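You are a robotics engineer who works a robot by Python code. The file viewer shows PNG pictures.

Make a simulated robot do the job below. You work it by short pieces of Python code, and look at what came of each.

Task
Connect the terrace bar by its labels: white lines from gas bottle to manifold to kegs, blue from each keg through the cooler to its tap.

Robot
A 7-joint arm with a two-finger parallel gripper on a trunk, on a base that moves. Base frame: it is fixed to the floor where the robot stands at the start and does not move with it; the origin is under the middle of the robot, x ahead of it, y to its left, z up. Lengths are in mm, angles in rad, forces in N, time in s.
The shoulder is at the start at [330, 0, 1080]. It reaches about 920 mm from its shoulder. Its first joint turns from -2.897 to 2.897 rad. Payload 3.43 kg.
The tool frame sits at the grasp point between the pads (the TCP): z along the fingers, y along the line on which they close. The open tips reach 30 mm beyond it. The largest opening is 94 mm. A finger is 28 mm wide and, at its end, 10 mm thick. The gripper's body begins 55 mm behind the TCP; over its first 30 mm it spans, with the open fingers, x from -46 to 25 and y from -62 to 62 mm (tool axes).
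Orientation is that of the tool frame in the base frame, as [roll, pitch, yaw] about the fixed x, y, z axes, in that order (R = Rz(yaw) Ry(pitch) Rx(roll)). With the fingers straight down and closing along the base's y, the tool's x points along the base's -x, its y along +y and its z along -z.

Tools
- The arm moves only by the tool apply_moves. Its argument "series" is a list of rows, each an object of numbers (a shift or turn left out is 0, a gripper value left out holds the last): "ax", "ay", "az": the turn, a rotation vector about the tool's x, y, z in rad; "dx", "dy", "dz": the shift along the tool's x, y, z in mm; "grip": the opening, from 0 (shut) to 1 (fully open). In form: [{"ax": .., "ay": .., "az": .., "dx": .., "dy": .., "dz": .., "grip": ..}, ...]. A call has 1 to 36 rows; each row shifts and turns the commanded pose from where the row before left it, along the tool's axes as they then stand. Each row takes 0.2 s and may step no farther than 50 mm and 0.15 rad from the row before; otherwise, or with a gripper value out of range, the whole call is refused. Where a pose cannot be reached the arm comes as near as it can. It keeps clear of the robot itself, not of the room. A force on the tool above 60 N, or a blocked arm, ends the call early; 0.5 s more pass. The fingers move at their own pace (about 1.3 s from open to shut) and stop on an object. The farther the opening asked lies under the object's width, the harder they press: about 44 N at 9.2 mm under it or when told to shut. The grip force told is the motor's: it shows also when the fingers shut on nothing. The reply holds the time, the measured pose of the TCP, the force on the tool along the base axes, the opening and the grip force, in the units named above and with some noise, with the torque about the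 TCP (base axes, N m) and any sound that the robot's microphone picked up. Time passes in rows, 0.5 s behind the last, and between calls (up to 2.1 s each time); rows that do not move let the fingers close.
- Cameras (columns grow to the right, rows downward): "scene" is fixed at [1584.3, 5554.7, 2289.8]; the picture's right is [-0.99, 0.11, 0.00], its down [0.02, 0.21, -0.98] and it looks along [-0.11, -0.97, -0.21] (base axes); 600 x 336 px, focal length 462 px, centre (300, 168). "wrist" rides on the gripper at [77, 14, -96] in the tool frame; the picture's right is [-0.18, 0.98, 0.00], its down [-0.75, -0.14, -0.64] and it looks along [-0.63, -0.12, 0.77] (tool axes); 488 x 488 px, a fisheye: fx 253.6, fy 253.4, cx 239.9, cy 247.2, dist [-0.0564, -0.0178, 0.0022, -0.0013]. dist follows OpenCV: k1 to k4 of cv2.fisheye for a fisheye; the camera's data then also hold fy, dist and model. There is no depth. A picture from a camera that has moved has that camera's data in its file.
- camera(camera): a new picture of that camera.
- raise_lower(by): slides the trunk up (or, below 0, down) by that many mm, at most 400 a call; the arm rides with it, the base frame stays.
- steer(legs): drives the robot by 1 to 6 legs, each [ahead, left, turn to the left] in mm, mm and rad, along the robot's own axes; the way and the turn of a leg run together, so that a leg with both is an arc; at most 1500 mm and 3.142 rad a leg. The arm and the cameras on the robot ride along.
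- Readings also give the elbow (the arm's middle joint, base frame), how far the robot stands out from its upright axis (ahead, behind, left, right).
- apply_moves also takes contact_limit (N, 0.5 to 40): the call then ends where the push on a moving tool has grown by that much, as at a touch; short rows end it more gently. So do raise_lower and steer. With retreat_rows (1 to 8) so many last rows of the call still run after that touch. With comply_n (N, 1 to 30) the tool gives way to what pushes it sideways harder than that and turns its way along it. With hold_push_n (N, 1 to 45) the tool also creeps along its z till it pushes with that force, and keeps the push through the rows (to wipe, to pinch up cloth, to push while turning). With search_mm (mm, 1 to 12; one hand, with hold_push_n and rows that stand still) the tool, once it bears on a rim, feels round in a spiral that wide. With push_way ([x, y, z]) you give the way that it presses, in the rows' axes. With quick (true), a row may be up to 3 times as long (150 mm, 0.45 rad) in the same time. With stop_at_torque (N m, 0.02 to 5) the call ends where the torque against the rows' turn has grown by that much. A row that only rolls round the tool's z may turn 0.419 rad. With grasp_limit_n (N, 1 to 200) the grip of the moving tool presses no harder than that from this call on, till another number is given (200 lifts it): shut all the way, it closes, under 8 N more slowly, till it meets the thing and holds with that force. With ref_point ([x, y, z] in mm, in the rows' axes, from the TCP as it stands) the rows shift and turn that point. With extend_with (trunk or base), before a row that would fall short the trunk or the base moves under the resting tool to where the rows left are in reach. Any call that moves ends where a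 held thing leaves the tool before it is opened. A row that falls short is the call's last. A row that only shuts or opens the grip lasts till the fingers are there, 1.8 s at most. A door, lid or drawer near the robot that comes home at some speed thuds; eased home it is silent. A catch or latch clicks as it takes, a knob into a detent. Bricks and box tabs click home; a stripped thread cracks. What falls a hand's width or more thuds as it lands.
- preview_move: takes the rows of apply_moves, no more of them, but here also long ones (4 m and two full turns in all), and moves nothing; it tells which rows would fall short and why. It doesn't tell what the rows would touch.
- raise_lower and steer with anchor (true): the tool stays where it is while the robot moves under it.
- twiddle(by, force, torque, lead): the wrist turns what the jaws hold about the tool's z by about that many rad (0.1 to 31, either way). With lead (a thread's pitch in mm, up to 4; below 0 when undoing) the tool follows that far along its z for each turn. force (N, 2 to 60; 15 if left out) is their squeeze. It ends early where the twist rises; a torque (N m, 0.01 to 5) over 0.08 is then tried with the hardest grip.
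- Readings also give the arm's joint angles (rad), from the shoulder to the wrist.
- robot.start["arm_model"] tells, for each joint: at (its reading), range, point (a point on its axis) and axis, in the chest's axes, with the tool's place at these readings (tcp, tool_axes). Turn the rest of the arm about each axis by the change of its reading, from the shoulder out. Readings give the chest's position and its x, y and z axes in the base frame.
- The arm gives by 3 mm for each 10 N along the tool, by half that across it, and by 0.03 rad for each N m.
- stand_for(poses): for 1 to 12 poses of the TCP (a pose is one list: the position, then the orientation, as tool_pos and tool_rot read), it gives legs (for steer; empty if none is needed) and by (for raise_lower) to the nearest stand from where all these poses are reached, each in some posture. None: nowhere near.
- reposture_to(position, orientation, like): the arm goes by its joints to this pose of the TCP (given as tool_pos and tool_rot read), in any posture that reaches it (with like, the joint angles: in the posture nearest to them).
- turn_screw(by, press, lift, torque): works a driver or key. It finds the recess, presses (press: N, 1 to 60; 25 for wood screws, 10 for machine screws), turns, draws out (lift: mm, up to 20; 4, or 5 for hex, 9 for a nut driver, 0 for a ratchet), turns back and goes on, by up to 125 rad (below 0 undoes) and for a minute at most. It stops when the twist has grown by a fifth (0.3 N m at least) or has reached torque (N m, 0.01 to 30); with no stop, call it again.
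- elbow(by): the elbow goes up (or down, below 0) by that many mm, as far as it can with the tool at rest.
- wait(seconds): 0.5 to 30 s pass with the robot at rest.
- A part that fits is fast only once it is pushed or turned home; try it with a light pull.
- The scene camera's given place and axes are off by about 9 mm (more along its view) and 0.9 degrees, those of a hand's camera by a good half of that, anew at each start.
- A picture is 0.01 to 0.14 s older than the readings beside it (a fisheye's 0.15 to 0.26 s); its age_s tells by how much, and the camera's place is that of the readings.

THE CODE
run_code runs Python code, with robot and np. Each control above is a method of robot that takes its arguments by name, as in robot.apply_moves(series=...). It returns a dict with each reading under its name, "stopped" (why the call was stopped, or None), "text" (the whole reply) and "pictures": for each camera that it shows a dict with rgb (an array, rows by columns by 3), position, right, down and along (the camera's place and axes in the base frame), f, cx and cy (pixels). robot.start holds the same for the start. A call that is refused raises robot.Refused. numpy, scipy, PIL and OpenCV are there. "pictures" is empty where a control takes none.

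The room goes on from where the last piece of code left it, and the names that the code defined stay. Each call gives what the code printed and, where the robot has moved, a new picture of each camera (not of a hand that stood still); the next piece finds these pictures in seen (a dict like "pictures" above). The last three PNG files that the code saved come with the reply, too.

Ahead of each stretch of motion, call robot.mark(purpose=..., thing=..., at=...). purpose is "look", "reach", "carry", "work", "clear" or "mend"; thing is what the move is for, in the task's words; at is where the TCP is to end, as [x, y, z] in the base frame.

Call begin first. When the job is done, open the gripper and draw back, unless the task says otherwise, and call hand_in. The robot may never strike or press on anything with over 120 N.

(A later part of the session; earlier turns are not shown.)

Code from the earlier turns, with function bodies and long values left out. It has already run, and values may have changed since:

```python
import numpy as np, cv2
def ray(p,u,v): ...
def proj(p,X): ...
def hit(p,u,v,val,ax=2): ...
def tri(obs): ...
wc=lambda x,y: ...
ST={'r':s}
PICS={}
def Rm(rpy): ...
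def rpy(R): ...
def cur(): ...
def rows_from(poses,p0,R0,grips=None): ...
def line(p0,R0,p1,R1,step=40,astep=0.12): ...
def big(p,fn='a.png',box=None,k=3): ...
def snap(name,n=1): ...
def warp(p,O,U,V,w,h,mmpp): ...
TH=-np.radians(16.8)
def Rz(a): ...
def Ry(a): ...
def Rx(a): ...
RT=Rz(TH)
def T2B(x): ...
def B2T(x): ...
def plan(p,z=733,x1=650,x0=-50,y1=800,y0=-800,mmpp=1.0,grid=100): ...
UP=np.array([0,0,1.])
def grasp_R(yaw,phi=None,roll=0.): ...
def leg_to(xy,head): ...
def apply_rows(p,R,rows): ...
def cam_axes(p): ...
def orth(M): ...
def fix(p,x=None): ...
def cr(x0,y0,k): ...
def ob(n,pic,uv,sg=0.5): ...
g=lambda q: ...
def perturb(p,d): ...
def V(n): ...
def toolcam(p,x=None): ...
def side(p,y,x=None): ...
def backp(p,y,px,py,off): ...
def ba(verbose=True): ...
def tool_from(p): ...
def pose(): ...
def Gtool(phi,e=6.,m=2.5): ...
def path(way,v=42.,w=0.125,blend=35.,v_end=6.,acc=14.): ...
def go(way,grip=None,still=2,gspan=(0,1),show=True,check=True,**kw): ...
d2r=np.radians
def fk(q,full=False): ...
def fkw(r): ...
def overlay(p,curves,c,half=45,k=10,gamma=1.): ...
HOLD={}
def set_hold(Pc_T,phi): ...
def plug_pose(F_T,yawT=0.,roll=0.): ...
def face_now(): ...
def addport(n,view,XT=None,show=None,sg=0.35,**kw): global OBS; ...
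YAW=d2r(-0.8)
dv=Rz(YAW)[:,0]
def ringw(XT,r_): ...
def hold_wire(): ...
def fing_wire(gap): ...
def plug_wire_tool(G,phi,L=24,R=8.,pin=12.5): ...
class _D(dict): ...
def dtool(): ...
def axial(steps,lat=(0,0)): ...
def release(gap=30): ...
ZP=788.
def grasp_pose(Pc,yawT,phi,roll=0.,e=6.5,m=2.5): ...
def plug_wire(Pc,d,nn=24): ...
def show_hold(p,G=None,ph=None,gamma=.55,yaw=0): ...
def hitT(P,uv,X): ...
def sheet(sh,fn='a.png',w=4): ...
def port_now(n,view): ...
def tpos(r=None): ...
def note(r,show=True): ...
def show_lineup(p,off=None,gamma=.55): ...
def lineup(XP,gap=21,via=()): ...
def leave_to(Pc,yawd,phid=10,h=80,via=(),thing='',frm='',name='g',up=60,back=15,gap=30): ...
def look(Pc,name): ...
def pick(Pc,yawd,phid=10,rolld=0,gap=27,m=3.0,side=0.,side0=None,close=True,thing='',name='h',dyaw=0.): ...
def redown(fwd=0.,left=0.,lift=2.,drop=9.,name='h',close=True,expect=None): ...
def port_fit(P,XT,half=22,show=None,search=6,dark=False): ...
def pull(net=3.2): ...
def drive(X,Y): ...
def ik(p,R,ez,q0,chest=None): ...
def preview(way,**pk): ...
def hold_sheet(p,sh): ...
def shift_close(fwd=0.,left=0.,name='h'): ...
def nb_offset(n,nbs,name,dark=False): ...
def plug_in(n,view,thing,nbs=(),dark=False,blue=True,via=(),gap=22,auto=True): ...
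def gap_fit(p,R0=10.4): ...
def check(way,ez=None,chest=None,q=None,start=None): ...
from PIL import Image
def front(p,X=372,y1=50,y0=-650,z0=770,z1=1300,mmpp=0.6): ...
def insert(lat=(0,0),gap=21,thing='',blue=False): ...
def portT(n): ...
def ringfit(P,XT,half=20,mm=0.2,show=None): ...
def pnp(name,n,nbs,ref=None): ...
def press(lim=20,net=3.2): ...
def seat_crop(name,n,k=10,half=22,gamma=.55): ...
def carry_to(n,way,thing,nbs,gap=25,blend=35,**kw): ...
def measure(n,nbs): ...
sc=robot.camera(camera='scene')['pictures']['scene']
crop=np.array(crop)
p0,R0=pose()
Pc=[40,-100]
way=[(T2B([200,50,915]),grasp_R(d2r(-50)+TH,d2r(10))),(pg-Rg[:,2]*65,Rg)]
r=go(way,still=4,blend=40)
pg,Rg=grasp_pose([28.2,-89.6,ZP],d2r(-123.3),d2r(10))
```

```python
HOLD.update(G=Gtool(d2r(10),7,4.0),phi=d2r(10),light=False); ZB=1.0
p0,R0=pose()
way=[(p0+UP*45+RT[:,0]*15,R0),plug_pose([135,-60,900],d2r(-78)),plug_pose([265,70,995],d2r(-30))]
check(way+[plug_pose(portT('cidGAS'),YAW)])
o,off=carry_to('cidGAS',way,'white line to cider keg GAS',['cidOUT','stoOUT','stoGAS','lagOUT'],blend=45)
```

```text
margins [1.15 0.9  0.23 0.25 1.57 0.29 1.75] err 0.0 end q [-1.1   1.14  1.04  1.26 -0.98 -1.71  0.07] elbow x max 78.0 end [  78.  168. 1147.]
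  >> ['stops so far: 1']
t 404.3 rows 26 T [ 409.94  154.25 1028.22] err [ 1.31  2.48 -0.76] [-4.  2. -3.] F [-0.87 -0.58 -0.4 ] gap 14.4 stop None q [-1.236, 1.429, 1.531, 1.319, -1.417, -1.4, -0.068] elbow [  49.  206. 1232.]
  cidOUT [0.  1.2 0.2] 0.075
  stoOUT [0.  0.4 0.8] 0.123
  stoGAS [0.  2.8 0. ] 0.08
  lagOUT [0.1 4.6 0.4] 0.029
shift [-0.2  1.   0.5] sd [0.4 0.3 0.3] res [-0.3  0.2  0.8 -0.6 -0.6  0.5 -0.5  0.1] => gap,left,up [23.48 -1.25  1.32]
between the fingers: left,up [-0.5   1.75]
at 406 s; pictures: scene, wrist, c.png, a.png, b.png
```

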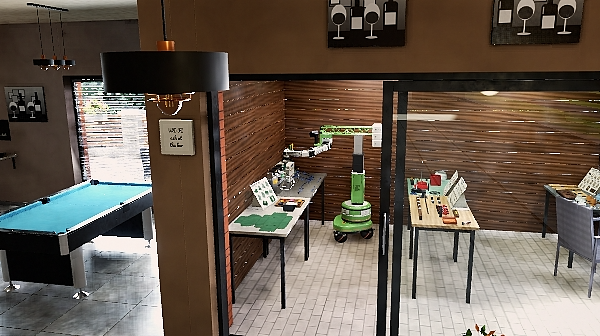

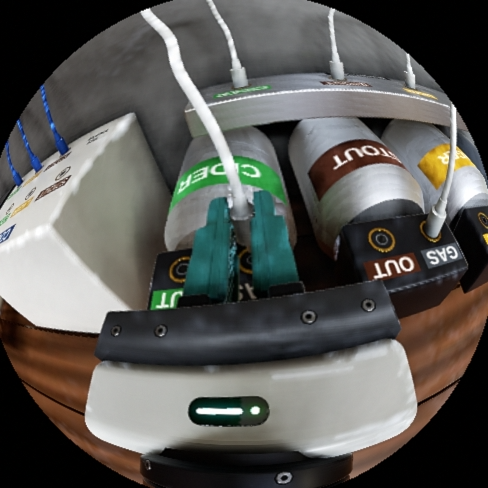

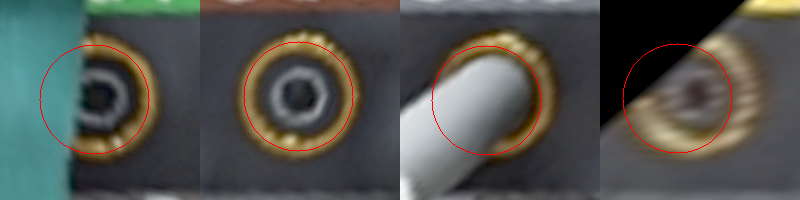

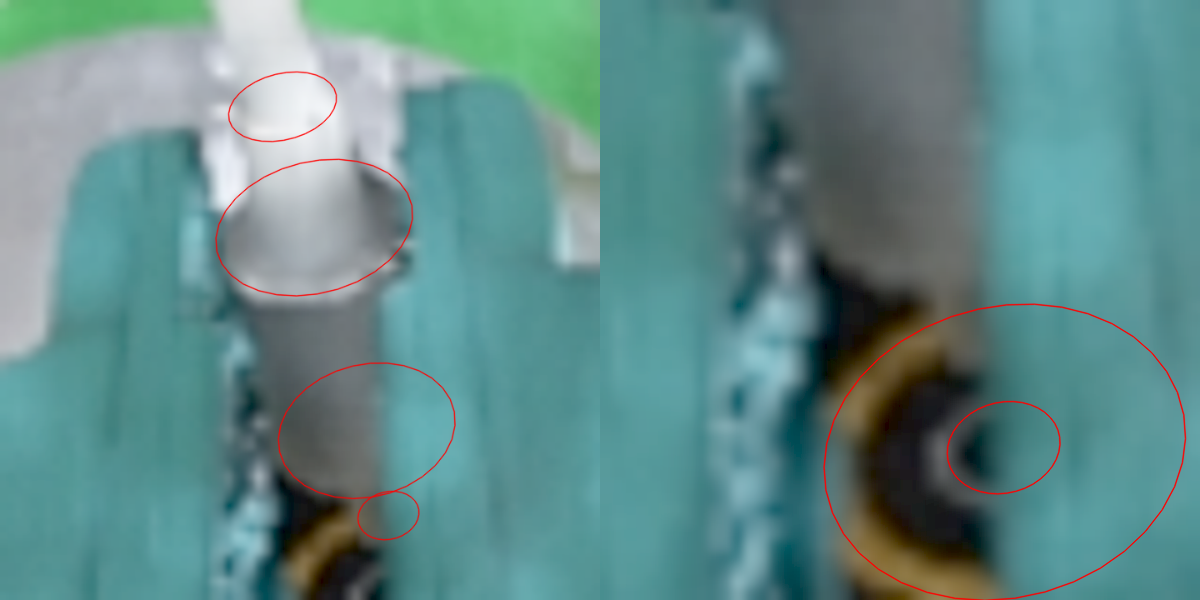

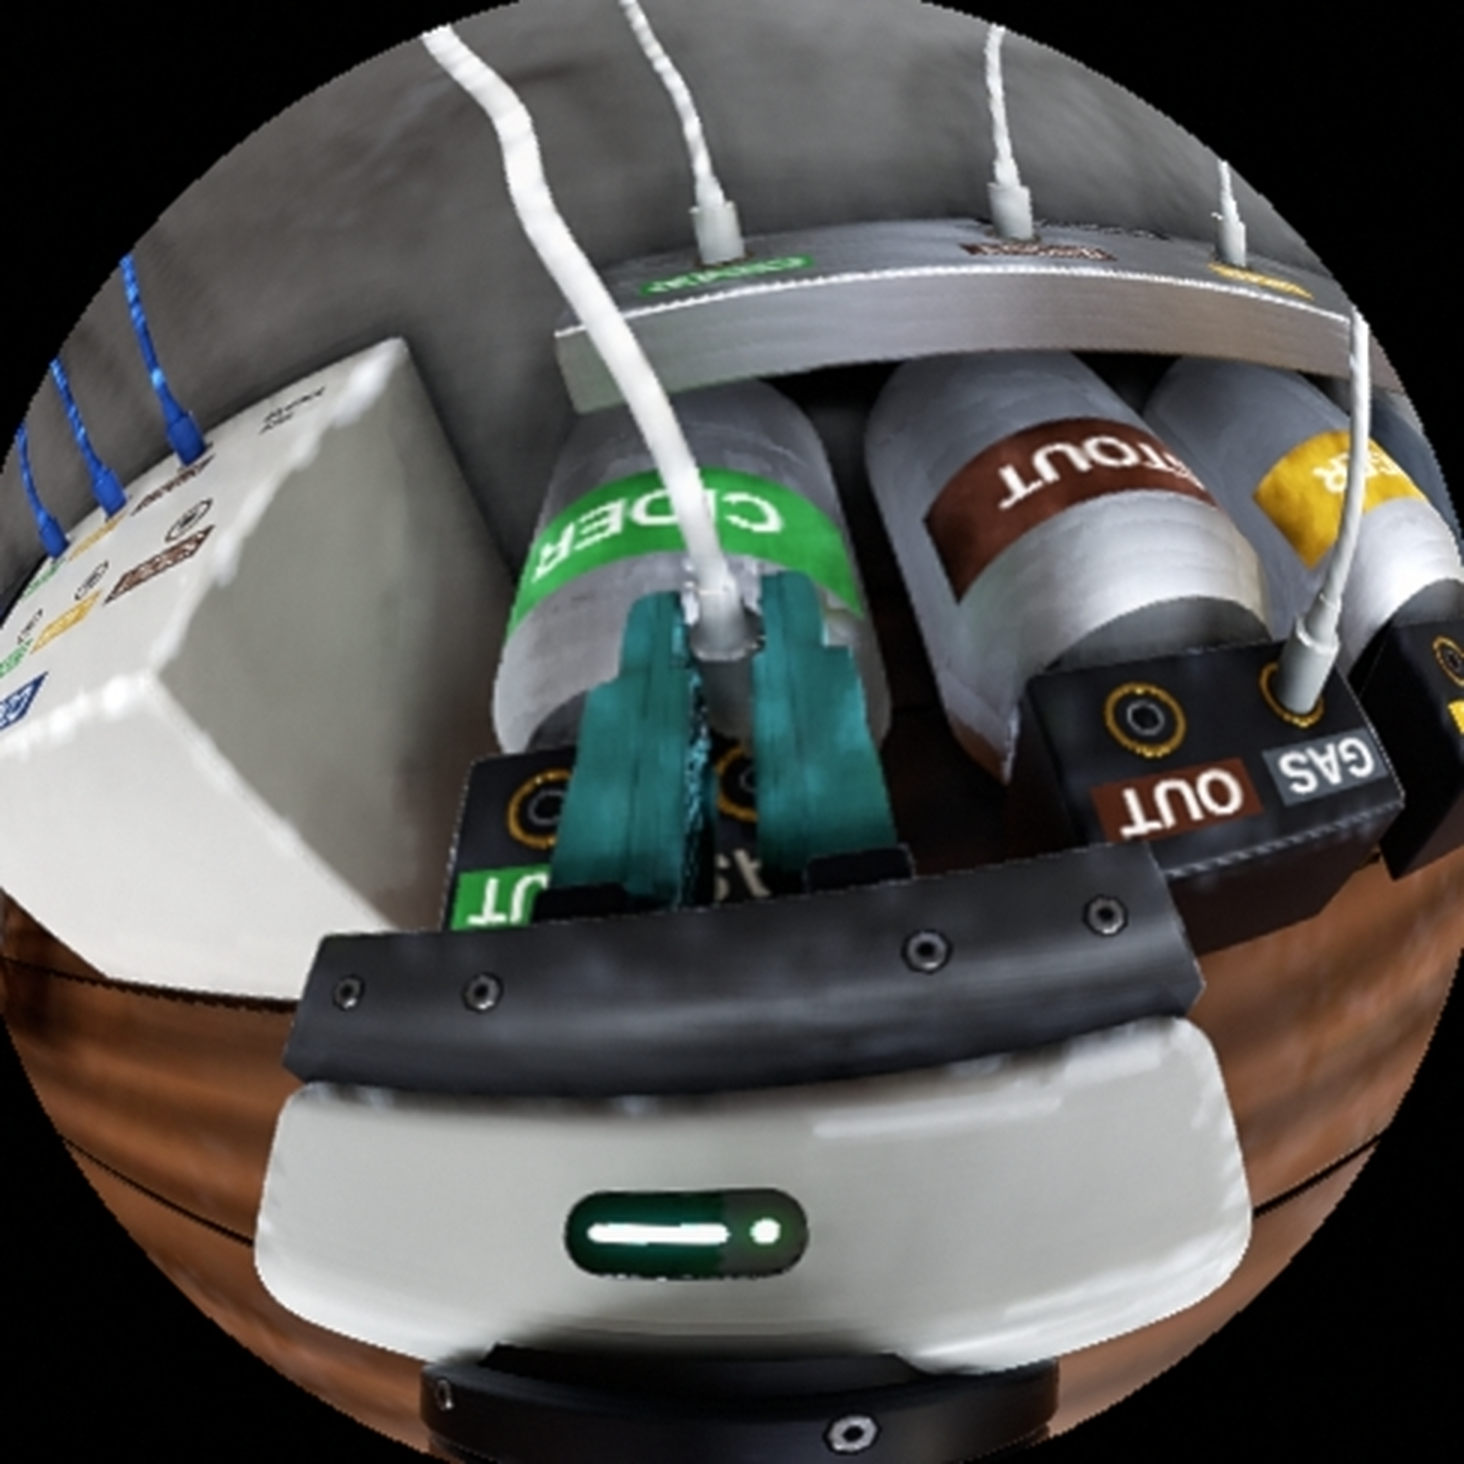

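```python
o,off=measure('cidGAS',['cidOUT','stoOUT'])
if np.abs(o[1:]-off).max()<1.3 and np.abs(off).max()<3:
    use=(o[1:]+off)/2; print(insert(tuple(0.8*use),gap=o[0],thing='white line into cider keg GAS',blue=False))
```

```text
cidOUT [0.  1.  0.2] 0.073
  stoOUT [0.  0.4 0.8] 0.121
shift [0.5 0.8 0.1] sd [0.5 0.3 0.4] res [-0.   0.1 -0.  -0.1] => gap,left,up [24.25 -1.46  0.86]
between the fingers: left,up [-0.75  1.25]
t 415.1 T [ 419.75  151.07 1029.6 ] F [-2.71 -0.71  0.  ] gap 14.4 43.9 ['stops so far: 1', 'stopped in row 8:']
advance 11.8
MISS?
False
at 416 s; pictures: scene, wrist, c.png, a.png, b.png
```

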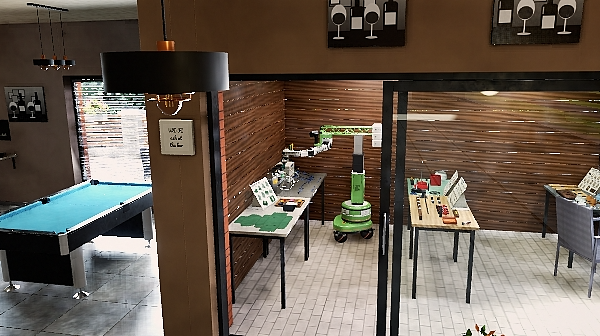

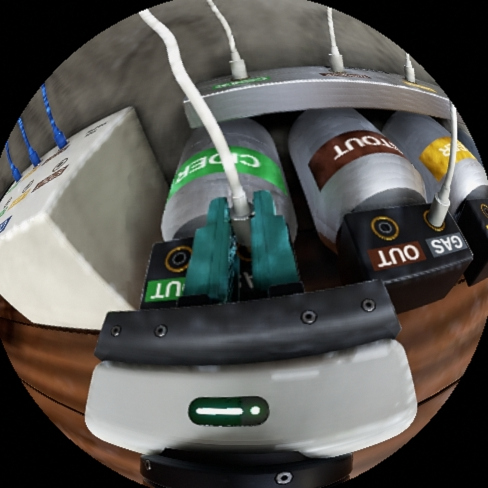

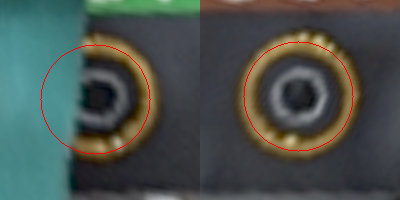

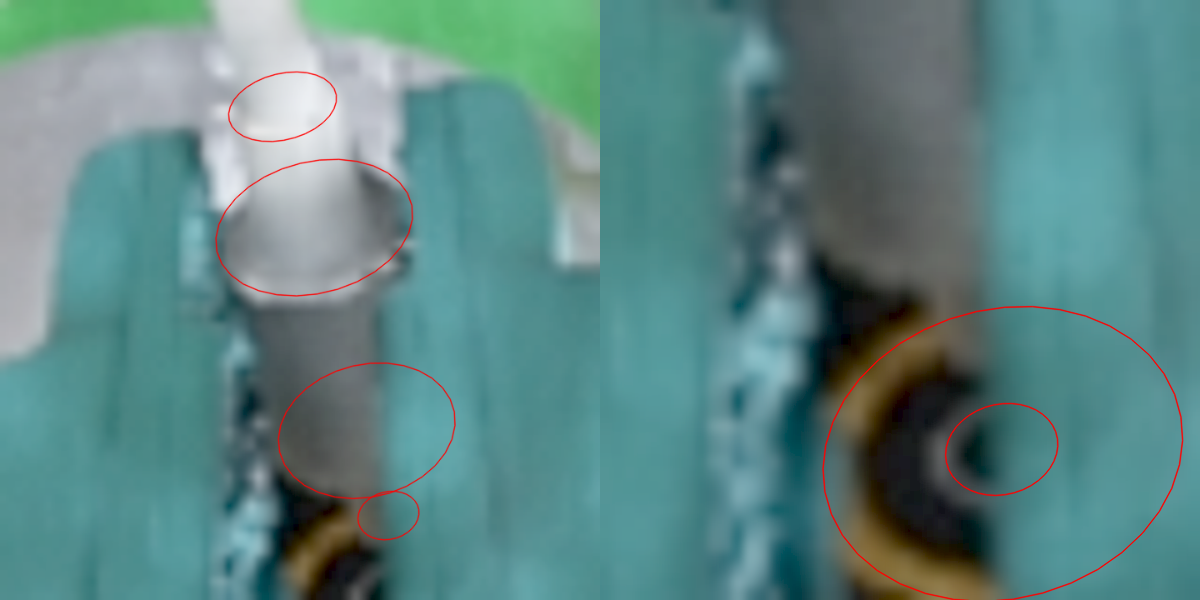

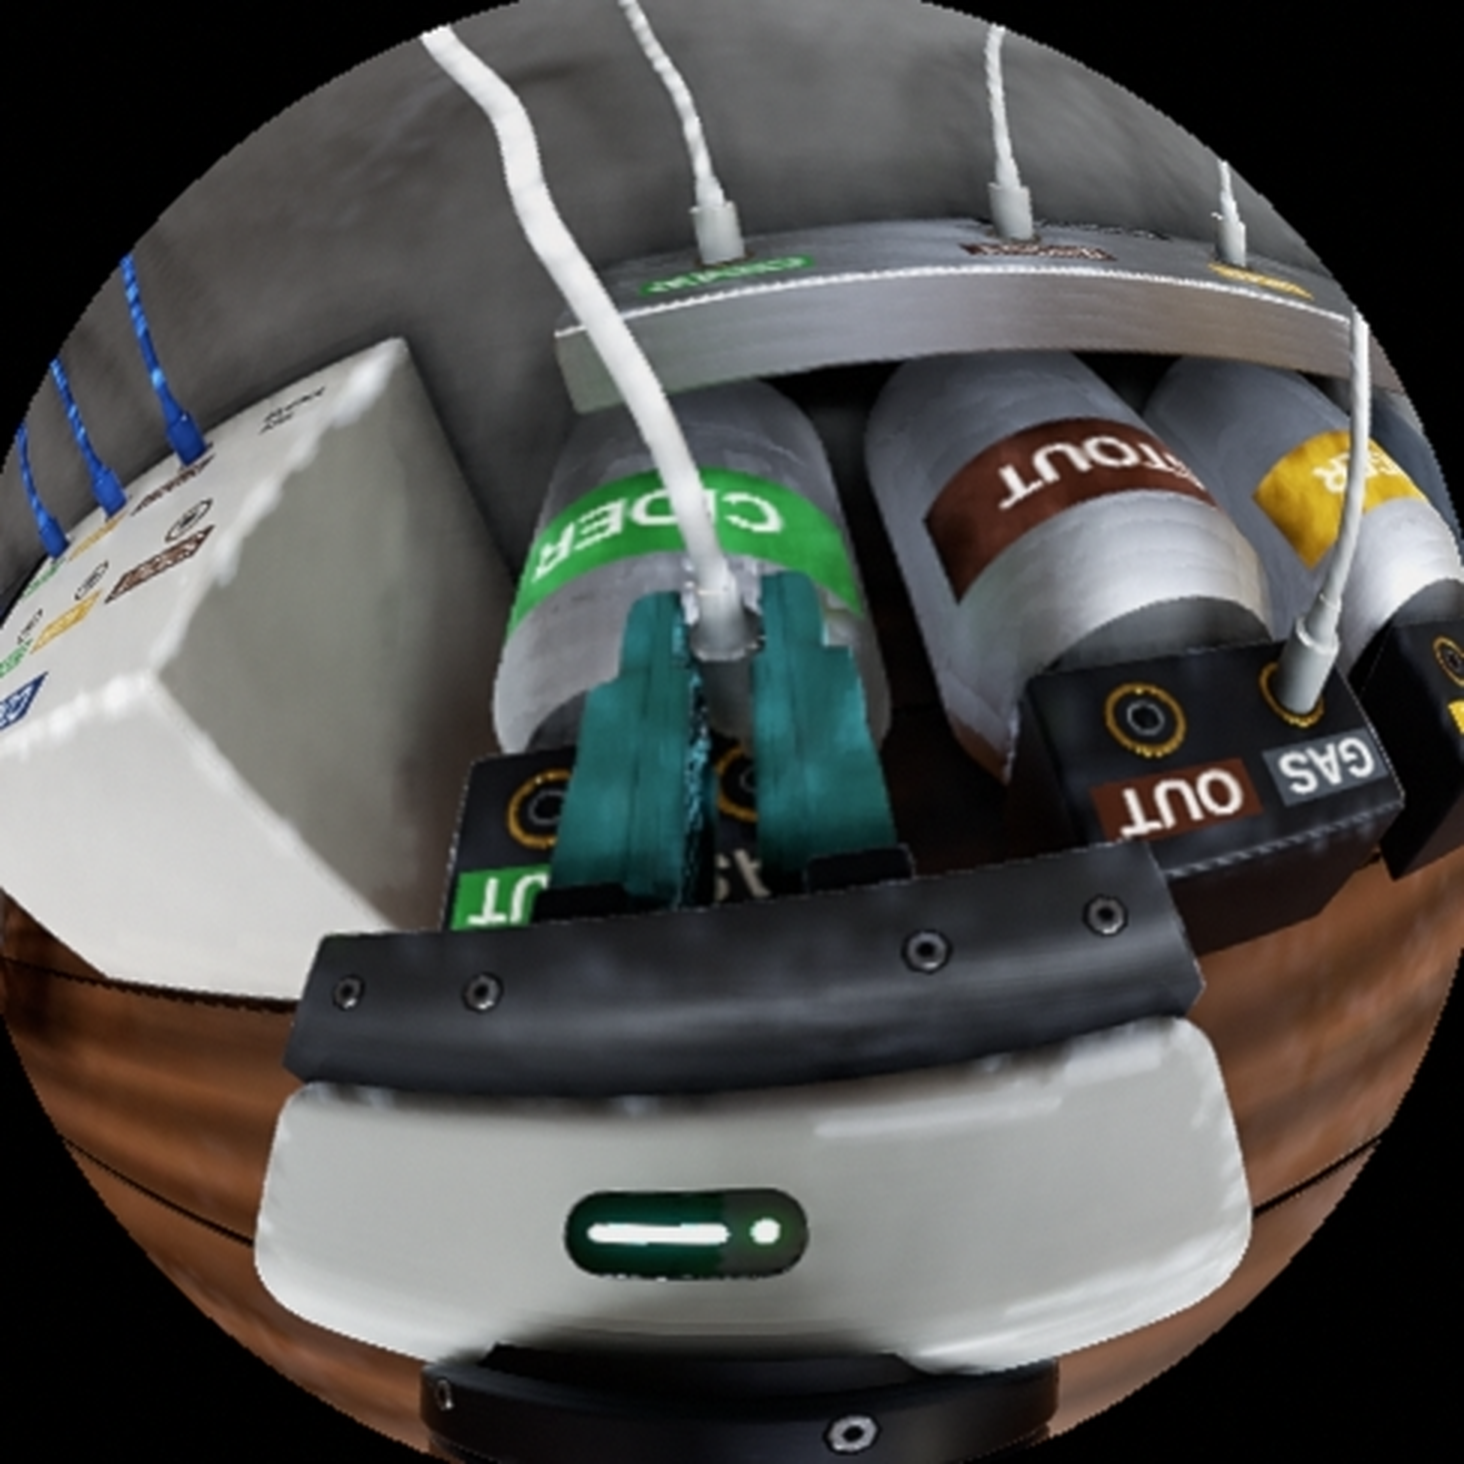

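```python
o,off=measure('cidGAS',['cidOUT','stoOUT']); print(RT.T@np.array(ST['r']['torque']))
```

```text
cidOUT [-0.  -0.4 -0.2] 0.086
  stoOUT [-0.  -0.4  0. ] 0.119
shift [-0.  -0.4 -0.1] sd [0.4 0.3 0.4] res [ 0.  0.  0. -0.] => gap,left,up [12.8  -0.53 -0.63]
between the fingers: left,up [0.75 0.  ]
[-0.03  0.02  0.04]
at 418 s; pictures: c.png, a.png, b.png
```

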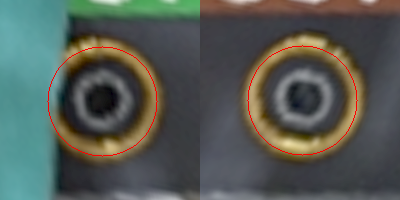

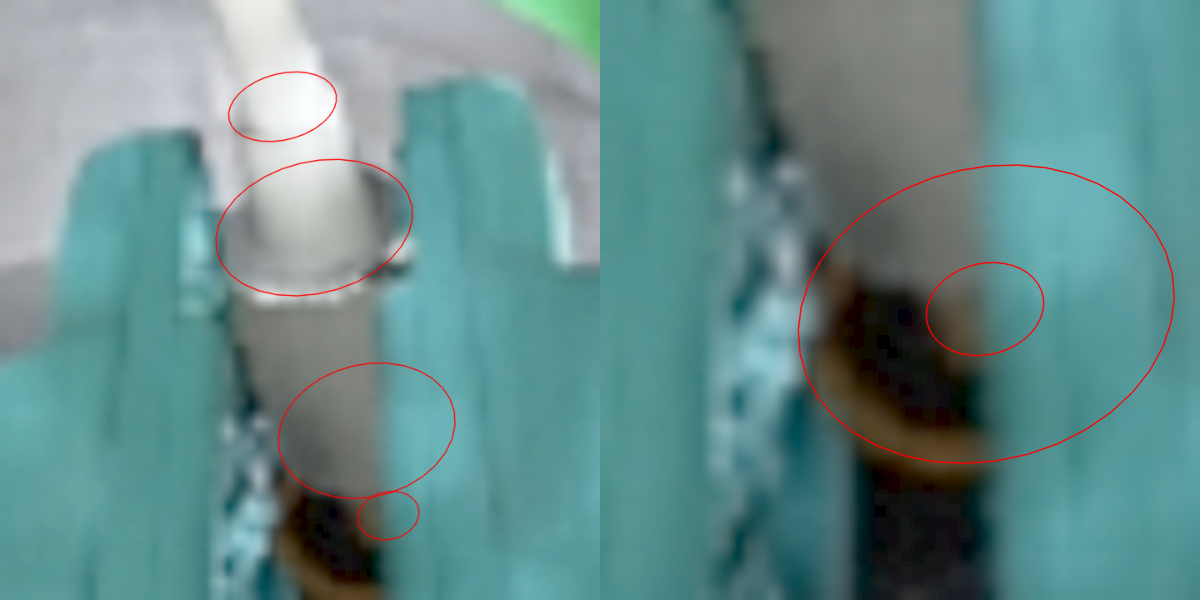

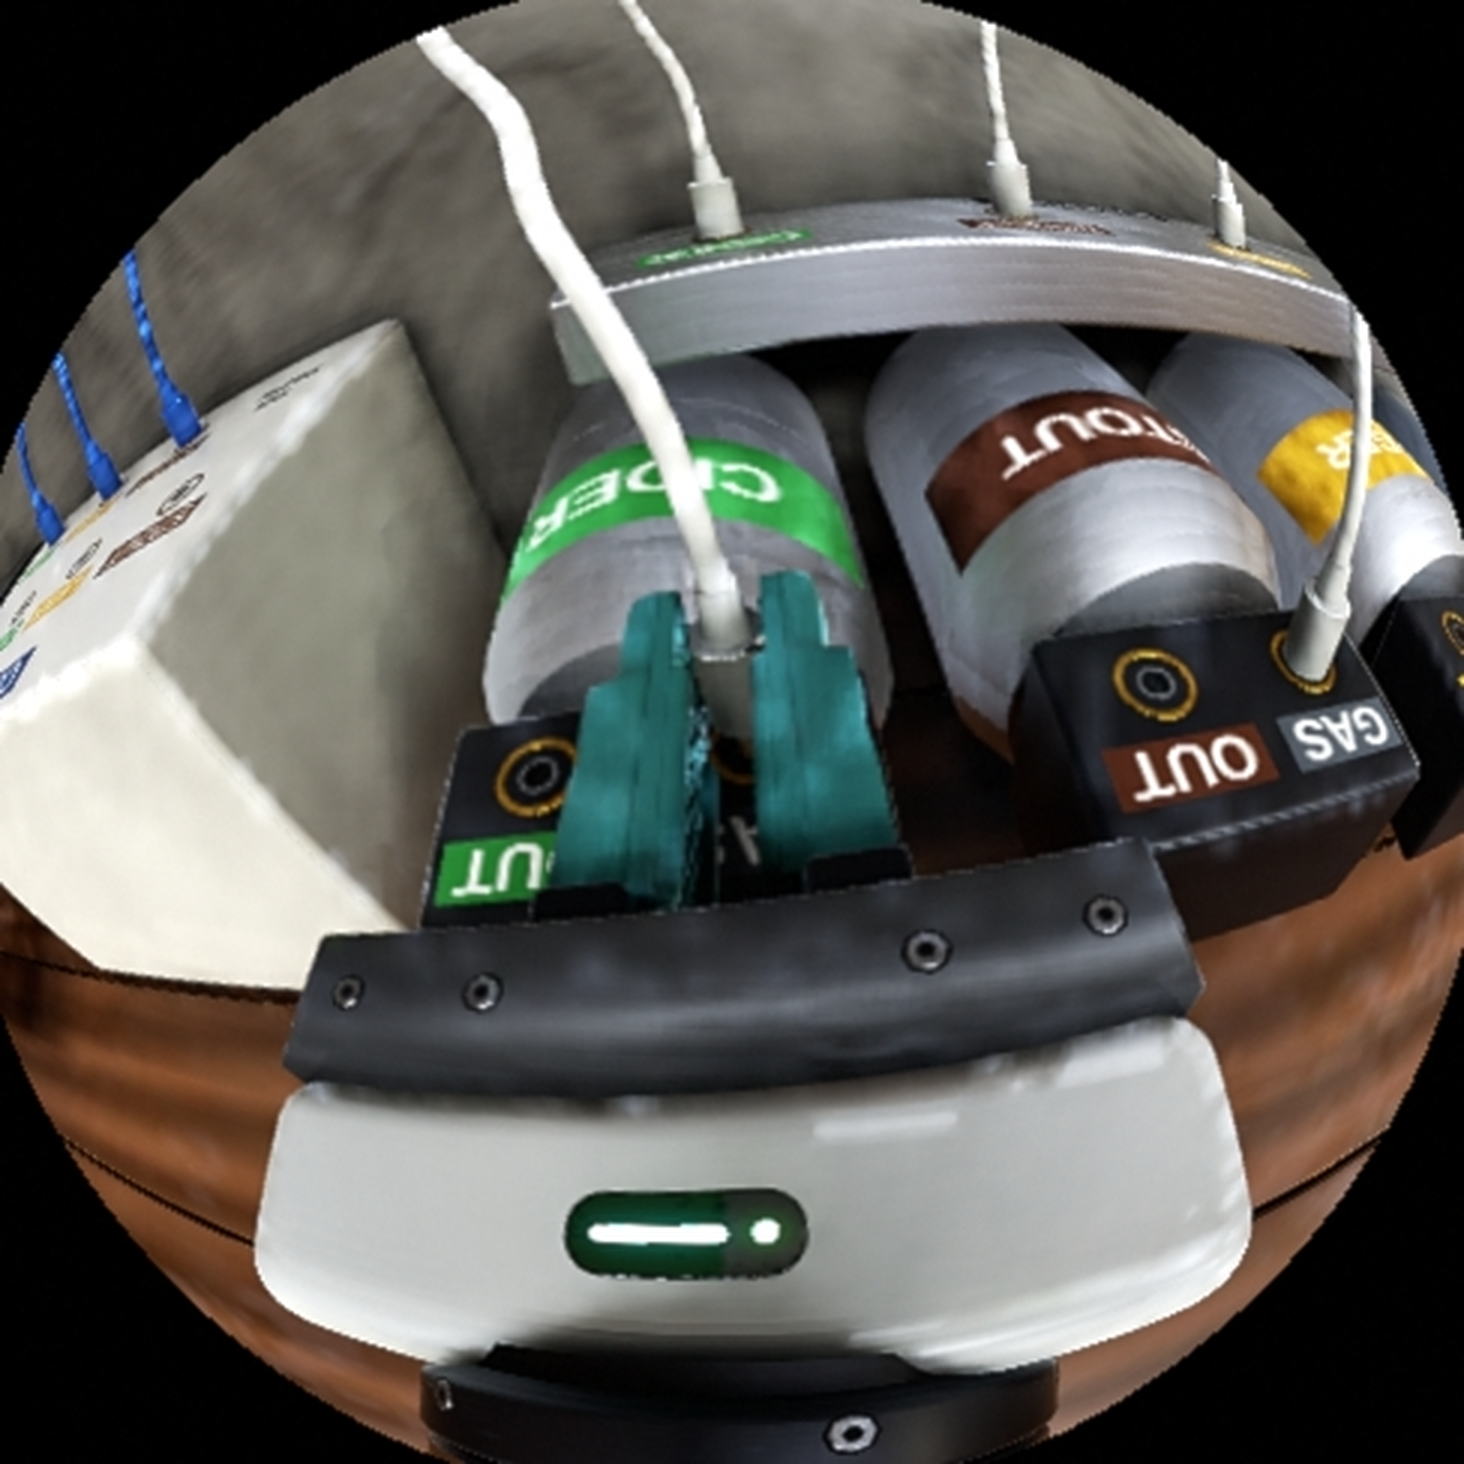

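```python
a=tpos(); HOLD['a']=a; p0,R0=pose()
robot.mark(purpose='work',thing='white line into cider keg GAS',at=list(p0+R0@dtool()*13-UP*1.4))
rows=axial([-0.8],(-0.3,-1.4))+axial([1.2,1.5,1.5,1.5,1.5])
r=note(robot.apply_moves(series=rows,contact_limit=11)); adv=(tpos()-a)@dv; print('advance',adv)
if adv>2.2: print(press(20,3.2))
else: measure('cidGAS',['cidOUT','stoOUT'])
```

```text
t 419.3 T [ 427.05  150.77 1027.  ] F [-3.11  1.99 -2.6 ] gap 14.4 43.6 ['stops so far: 1']
advance 7.302703345572326
t 422.2 T [ 434.29  150.65 1026.7 ] F [-3.87  0.71  0.4 ] gap 14.4 44.4 ['heard: snap', 'stops so far: 1', 'stopped in row 10']
advance [14.5 -0.4 -2.9]
t 424.2 T [ 433.78  150.61 1026.2 ] F [-0.52 -0.36 -1.2 ] gap 14.4 44.2 ['stops so far: 1', 'stopped in row 7:']
pull 7.1 moved -0.5
True
at 424 s; pictures: scene, wrist, b.png
```

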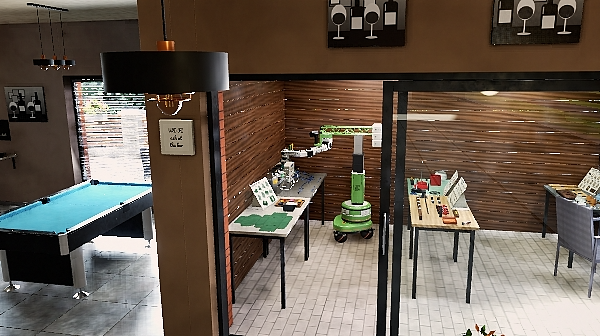

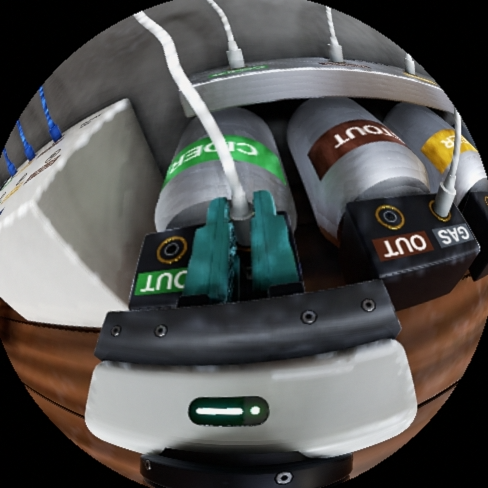

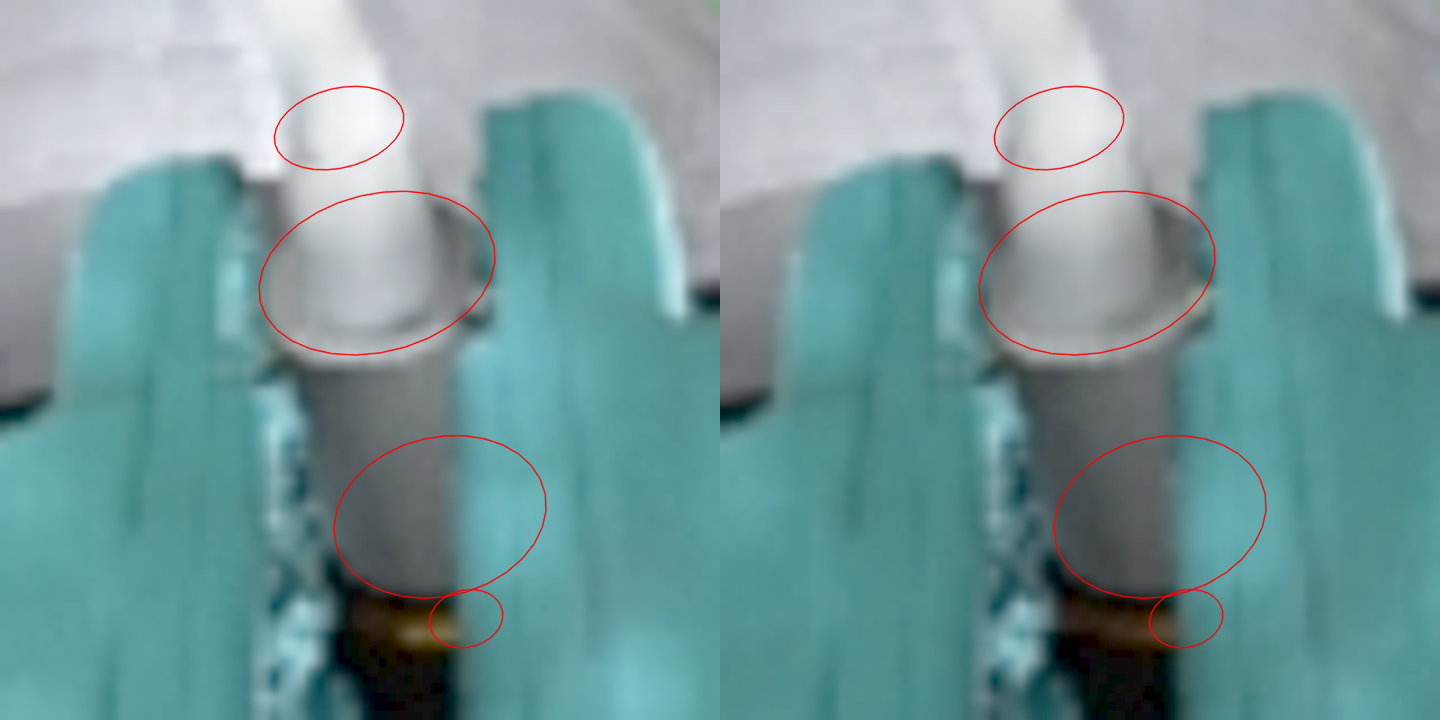

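```python
p0,R0=pose(); w0=(p0+UP*45-RT[:,0]*25,R0)
robot.mark(purpose='clear',thing='white line in cider keg GAS',at=list(w0[0])); release(30)
pg,Rg=grasp_pose([180,325,ZP],d2r(90),d2r(10))
robot.mark(purpose='reach',thing='blue line (lager keg), left plug',at=list(pg))
way=[w0,(T2B([250,150,1070]),grasp_R(d2r(40)+TH,d2r(10))),(T2B([140,135,960]),grasp_R(d2r(80)+TH,d2r(10)))]
check(way); r=go(way,still=0,blend=35)
if not r['stopped']:
    r=drive(-110,20); print(r['joint angles'],B2T(r['elbow']))
```

```text
  >> ['stops so far: 1']
margins [1.06 0.7  0.73 0.43 1.47 0.4  1.21] err 0.0 end q [-1.8   1.46  1.84  2.13 -1.16 -1.44 -1.79] elbow x max 63.0 end [-155.  242. 1235.]
  >> ['stops so far: 1']
t 428.5 rows 15 T [140.48 135.71 958.58] err [ 0.48  0.71 -1.42] [ 1. -3. -6.] F [-0.17 -0.47  0.3 ] gap 30.6 stop None q [-1.869, 1.225, 1.688, 2.143, -1.042, -1.681, -1.656] elbow [-176.  218. 1153.]
t 430.1 T [137.84 278.32 958.  ] F [0.14 0.57 0.2 ] gap 30.6 0.1 ['stops so far: 1']
chest [-111.15   17.31 1283.9 ] head -0.06388209445413098 [631.0, 450.0, 419.0, 317.0]
[-1.868, 1.225, 1.688, 2.143, -1.042, -1.681, -1.656] [-178.12  360.92 1156.9 ]
at 430 s; pictures: scene, wrist
```

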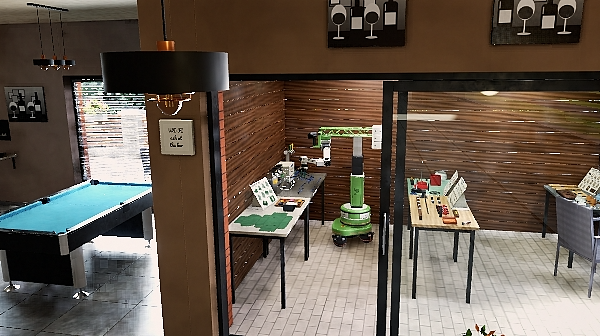

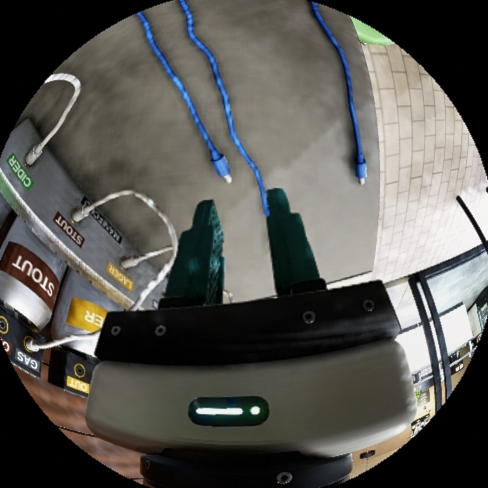

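```python
look([165,325],'g6L'); p=fix(PICS['g6L'])
# where the stout loop would be for assumed y values
for uv in [(100,203),(125,192),(150,202),(167,222),(175,245),(172,265),(150,290),(130,310),(90,335),(60,343)]:
    d=RT.T@ray(p,*uv); o=B2T(p['position']); print(uv,[(o+d*(y-o[1])/d[1]).round(0).tolist() for y in(290,320,350)])
```

```text
(100, 203) [[334.0, 290.0, 814.0], [399.0, 320.0, 749.0], [464.0, 350.0, 683.0]]
(125, 192) [[284.0, 290.0, 821.0], [334.0, 320.0, 758.0], [384.0, 350.0, 695.0]]
(150, 202) [[232.0, 290.0, 867.0], [267.0, 320.0, 817.0], [303.0, 350.0, 767.0]]
(167, 222) [[204.0, 290.0, 906.0], [231.0, 320.0, 867.0], [259.0, 350.0, 827.0]]
(175, 245) [[191.0, 290.0, 933.0], [216.0, 320.0, 902.0], [240.0, 350.0, 871.0]]
(172, 265) [[191.0, 290.0, 950.0], [215.0, 320.0, 924.0], [239.0, 350.0, 897.0]]
(150, 290) [[206.0, 290.0, 966.0], [235.0, 320.0, 944.0], [263.0, 350.0, 922.0]]
(130, 310) [[222.0, 290.0, 979.0], [255.0, 320.0, 960.0], [288.0, 350.0, 941.0]]
(90, 335) [[263.0, 290.0, 995.0], [308.0, 320.0, 982.0], [353.0, 350.0, 968.0]]
(60, 343) [[313.0, 290.0, 1003.0], [371.0, 320.0, 992.0], [430.0, 350.0, 980.0]]
at 430 s; pictures: a.png, b.png
```

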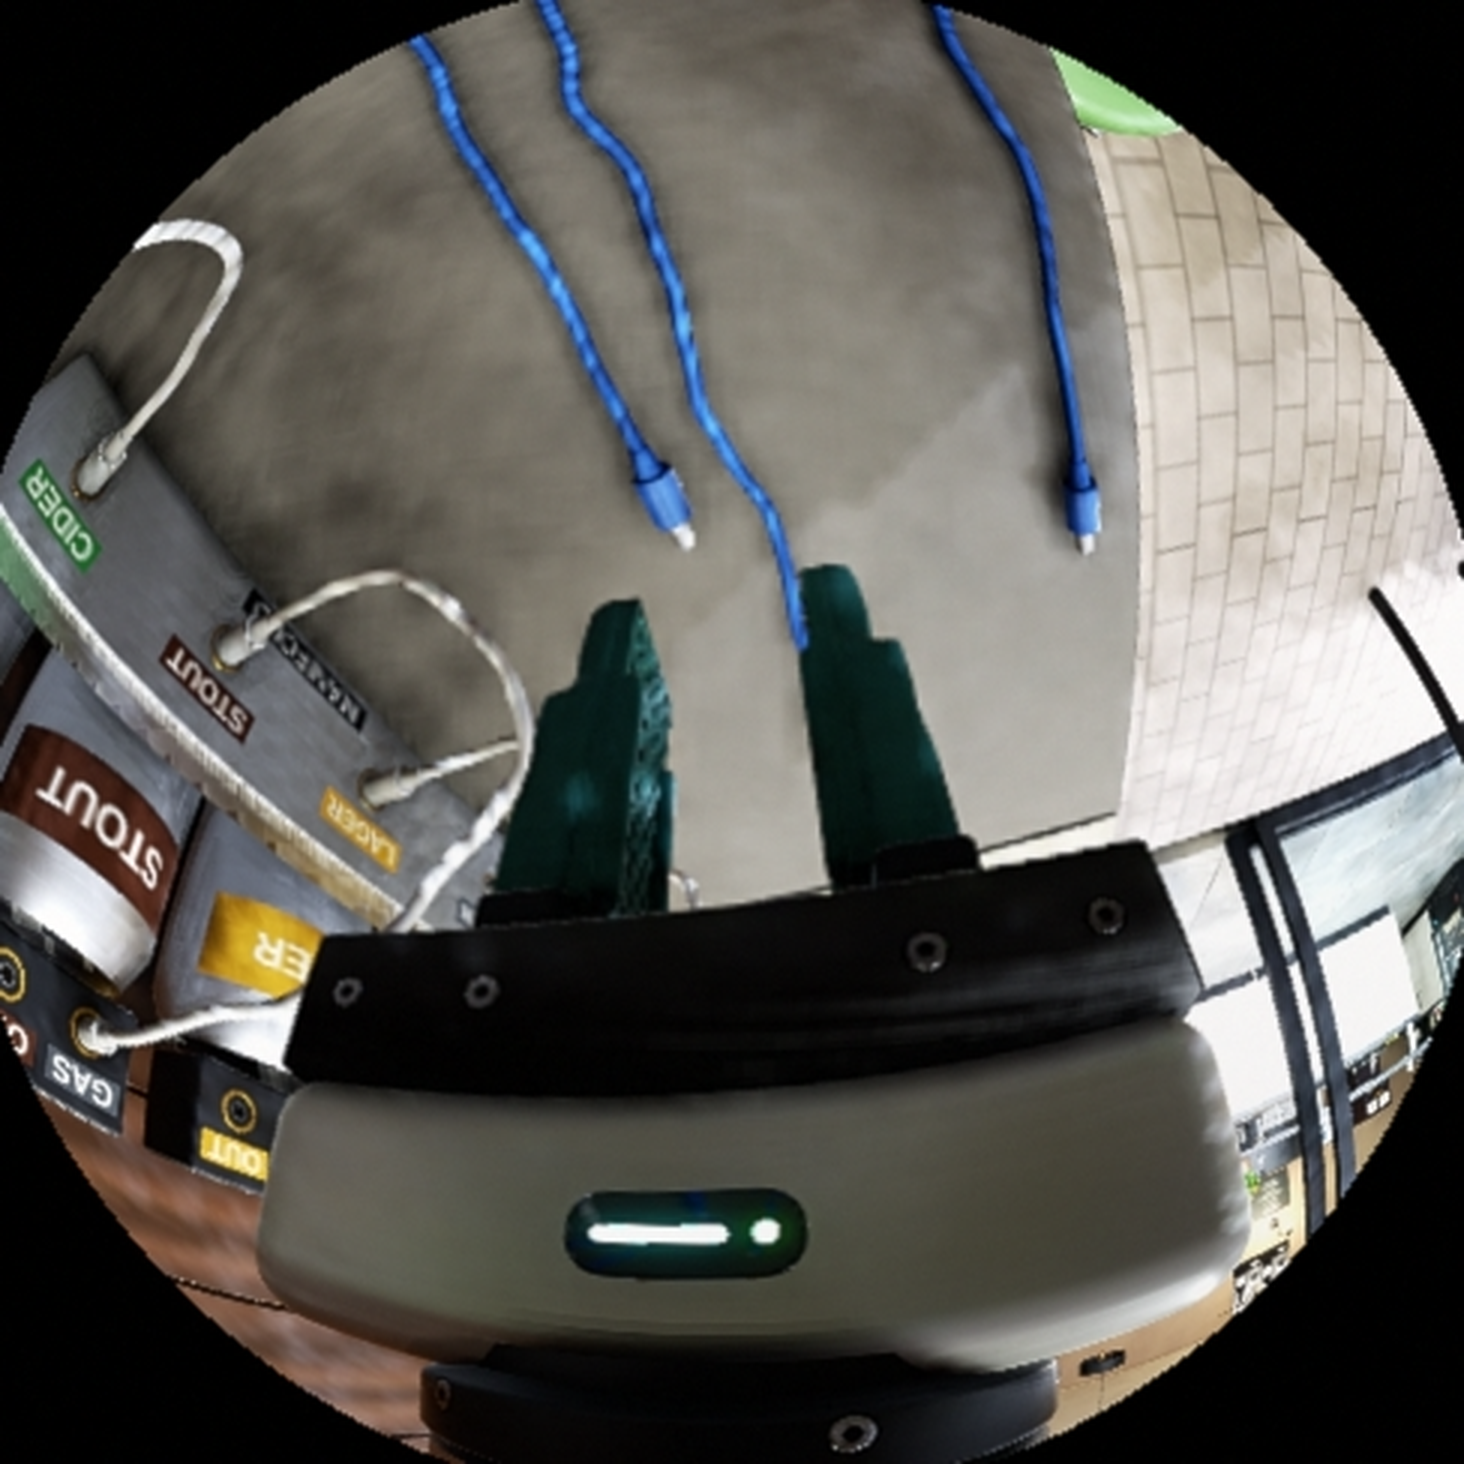

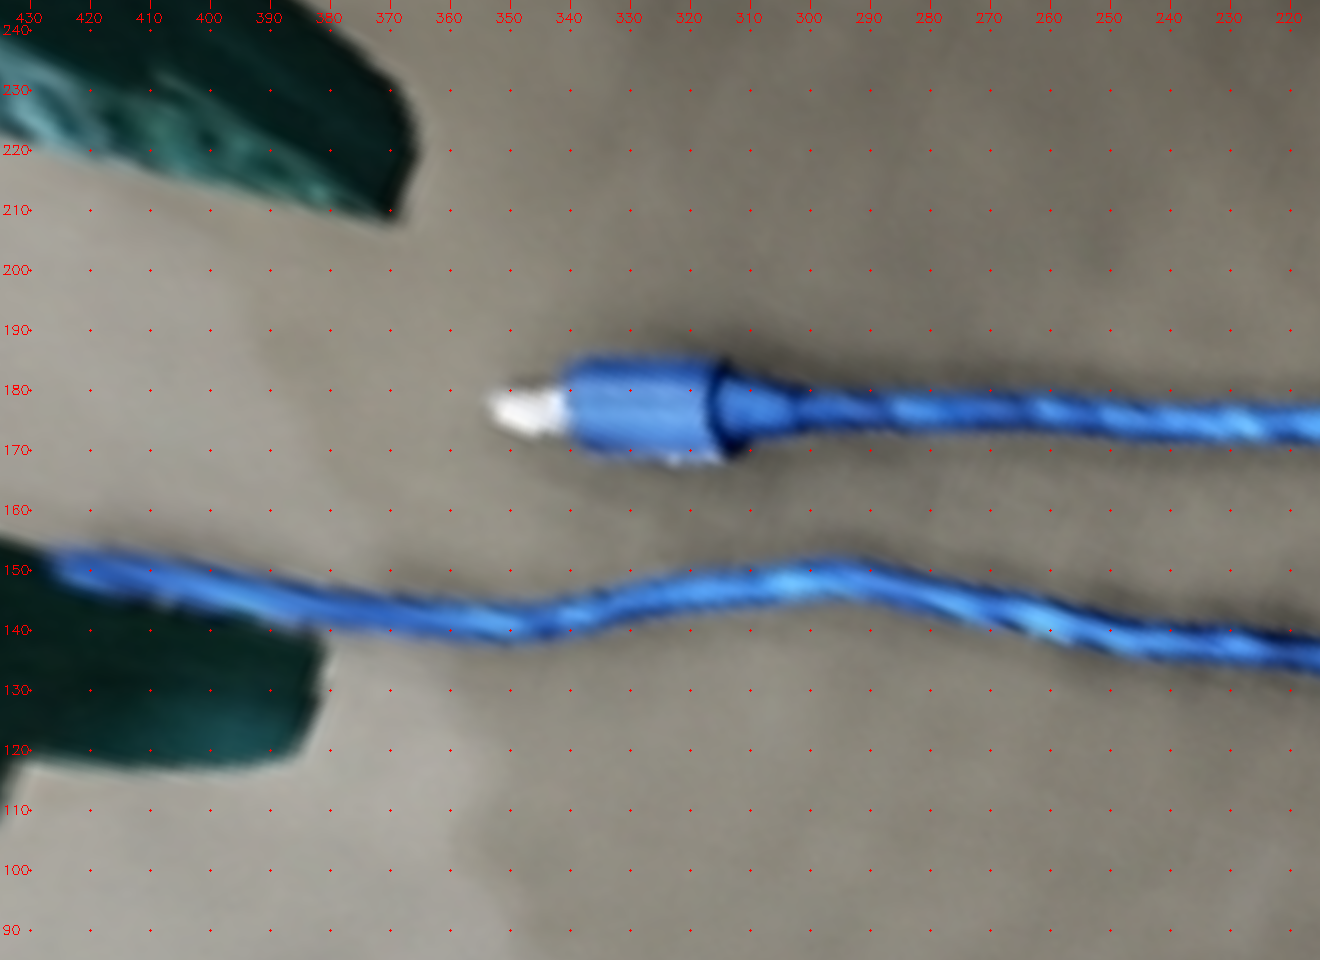

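```python
p=fix(PICS['g6L']); pt,Rt=tool_from(PICS['g6L'])
R2=grasp_R(YAW+0.463+TH,d2r(10)); p2=T2B([221.9,173.2,872]); q=dict(p)
q['position']=p2+R2@Rt.T@(p['position']-pt)
for k in('right','down','along'): q[k]=R2@Rt.T@p[k]
curve=np.array([(930,870),(980,820),(1040,782),(1100,775),(1200,800),(1250,835),(1275,870),(1290,930),(1275,1020),(1235,1100)])/3
cc=np.vstack([a+(b-a)*t for a,b in zip(curve[:-1],curve[1:]) for t in np.linspace(0,1,15)])
for uv in [(100,203),(125,192),(150,202),(167,222),(175,245),(172,265),(150,290),(130,310)]:
    d=ray(p,*uv); d=d/np.linalg.norm(d); X=p['position']+np.arange(100,330,1.)[:,None]*d; w=proj(q,X)
    D=np.linalg.norm(w[:,None]-cc[None],axis=2).min(1); i=D.argmin(); print(uv,B2T(X[i]).round(0),D[i].round(1))
```

```text
(100, 203) [326. 286. 822.] 0.8
(125, 192) [185. 231. 945.] 0.2
(150, 202) [188. 254. 928.] 0.1
(167, 222) [212. 299. 894.] 0.1
(175, 245) [249. 361. 859.] 0.0
(172, 265) [241. 352. 895.] 0.2
(150, 290) [255. 341. 928.] 0.5
(130, 310) [283. 345. 944.] 6.9
at 430 s; pictures: none, as the robot has not moved
```

```python
Pc=[175,324]; pg,Rg=grasp_pose([Pc[0],Pc[1],ZP],d2r(90),d2r(10),m=5)
r=go([(pg-Rg[:,2]*42,Rg)],still=4,v=30); look(Pc,'g6L2')
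```

```text
>> ['stops so far: 1']
t 432.9 rows 10 T [177.18 308.04 855.71] err [2.18 2.35 1.05] [ 1. -0. -2.] F [ 0.38  0.12 -0.6 ] gap 30.6 stop None q [-1.789, 1.075, 1.773, 1.84, -0.867, -1.546, -1.689] elbow [-147.  342. 1101.]
at 433 s; pictures: scene, wrist, a.png, b.png
```

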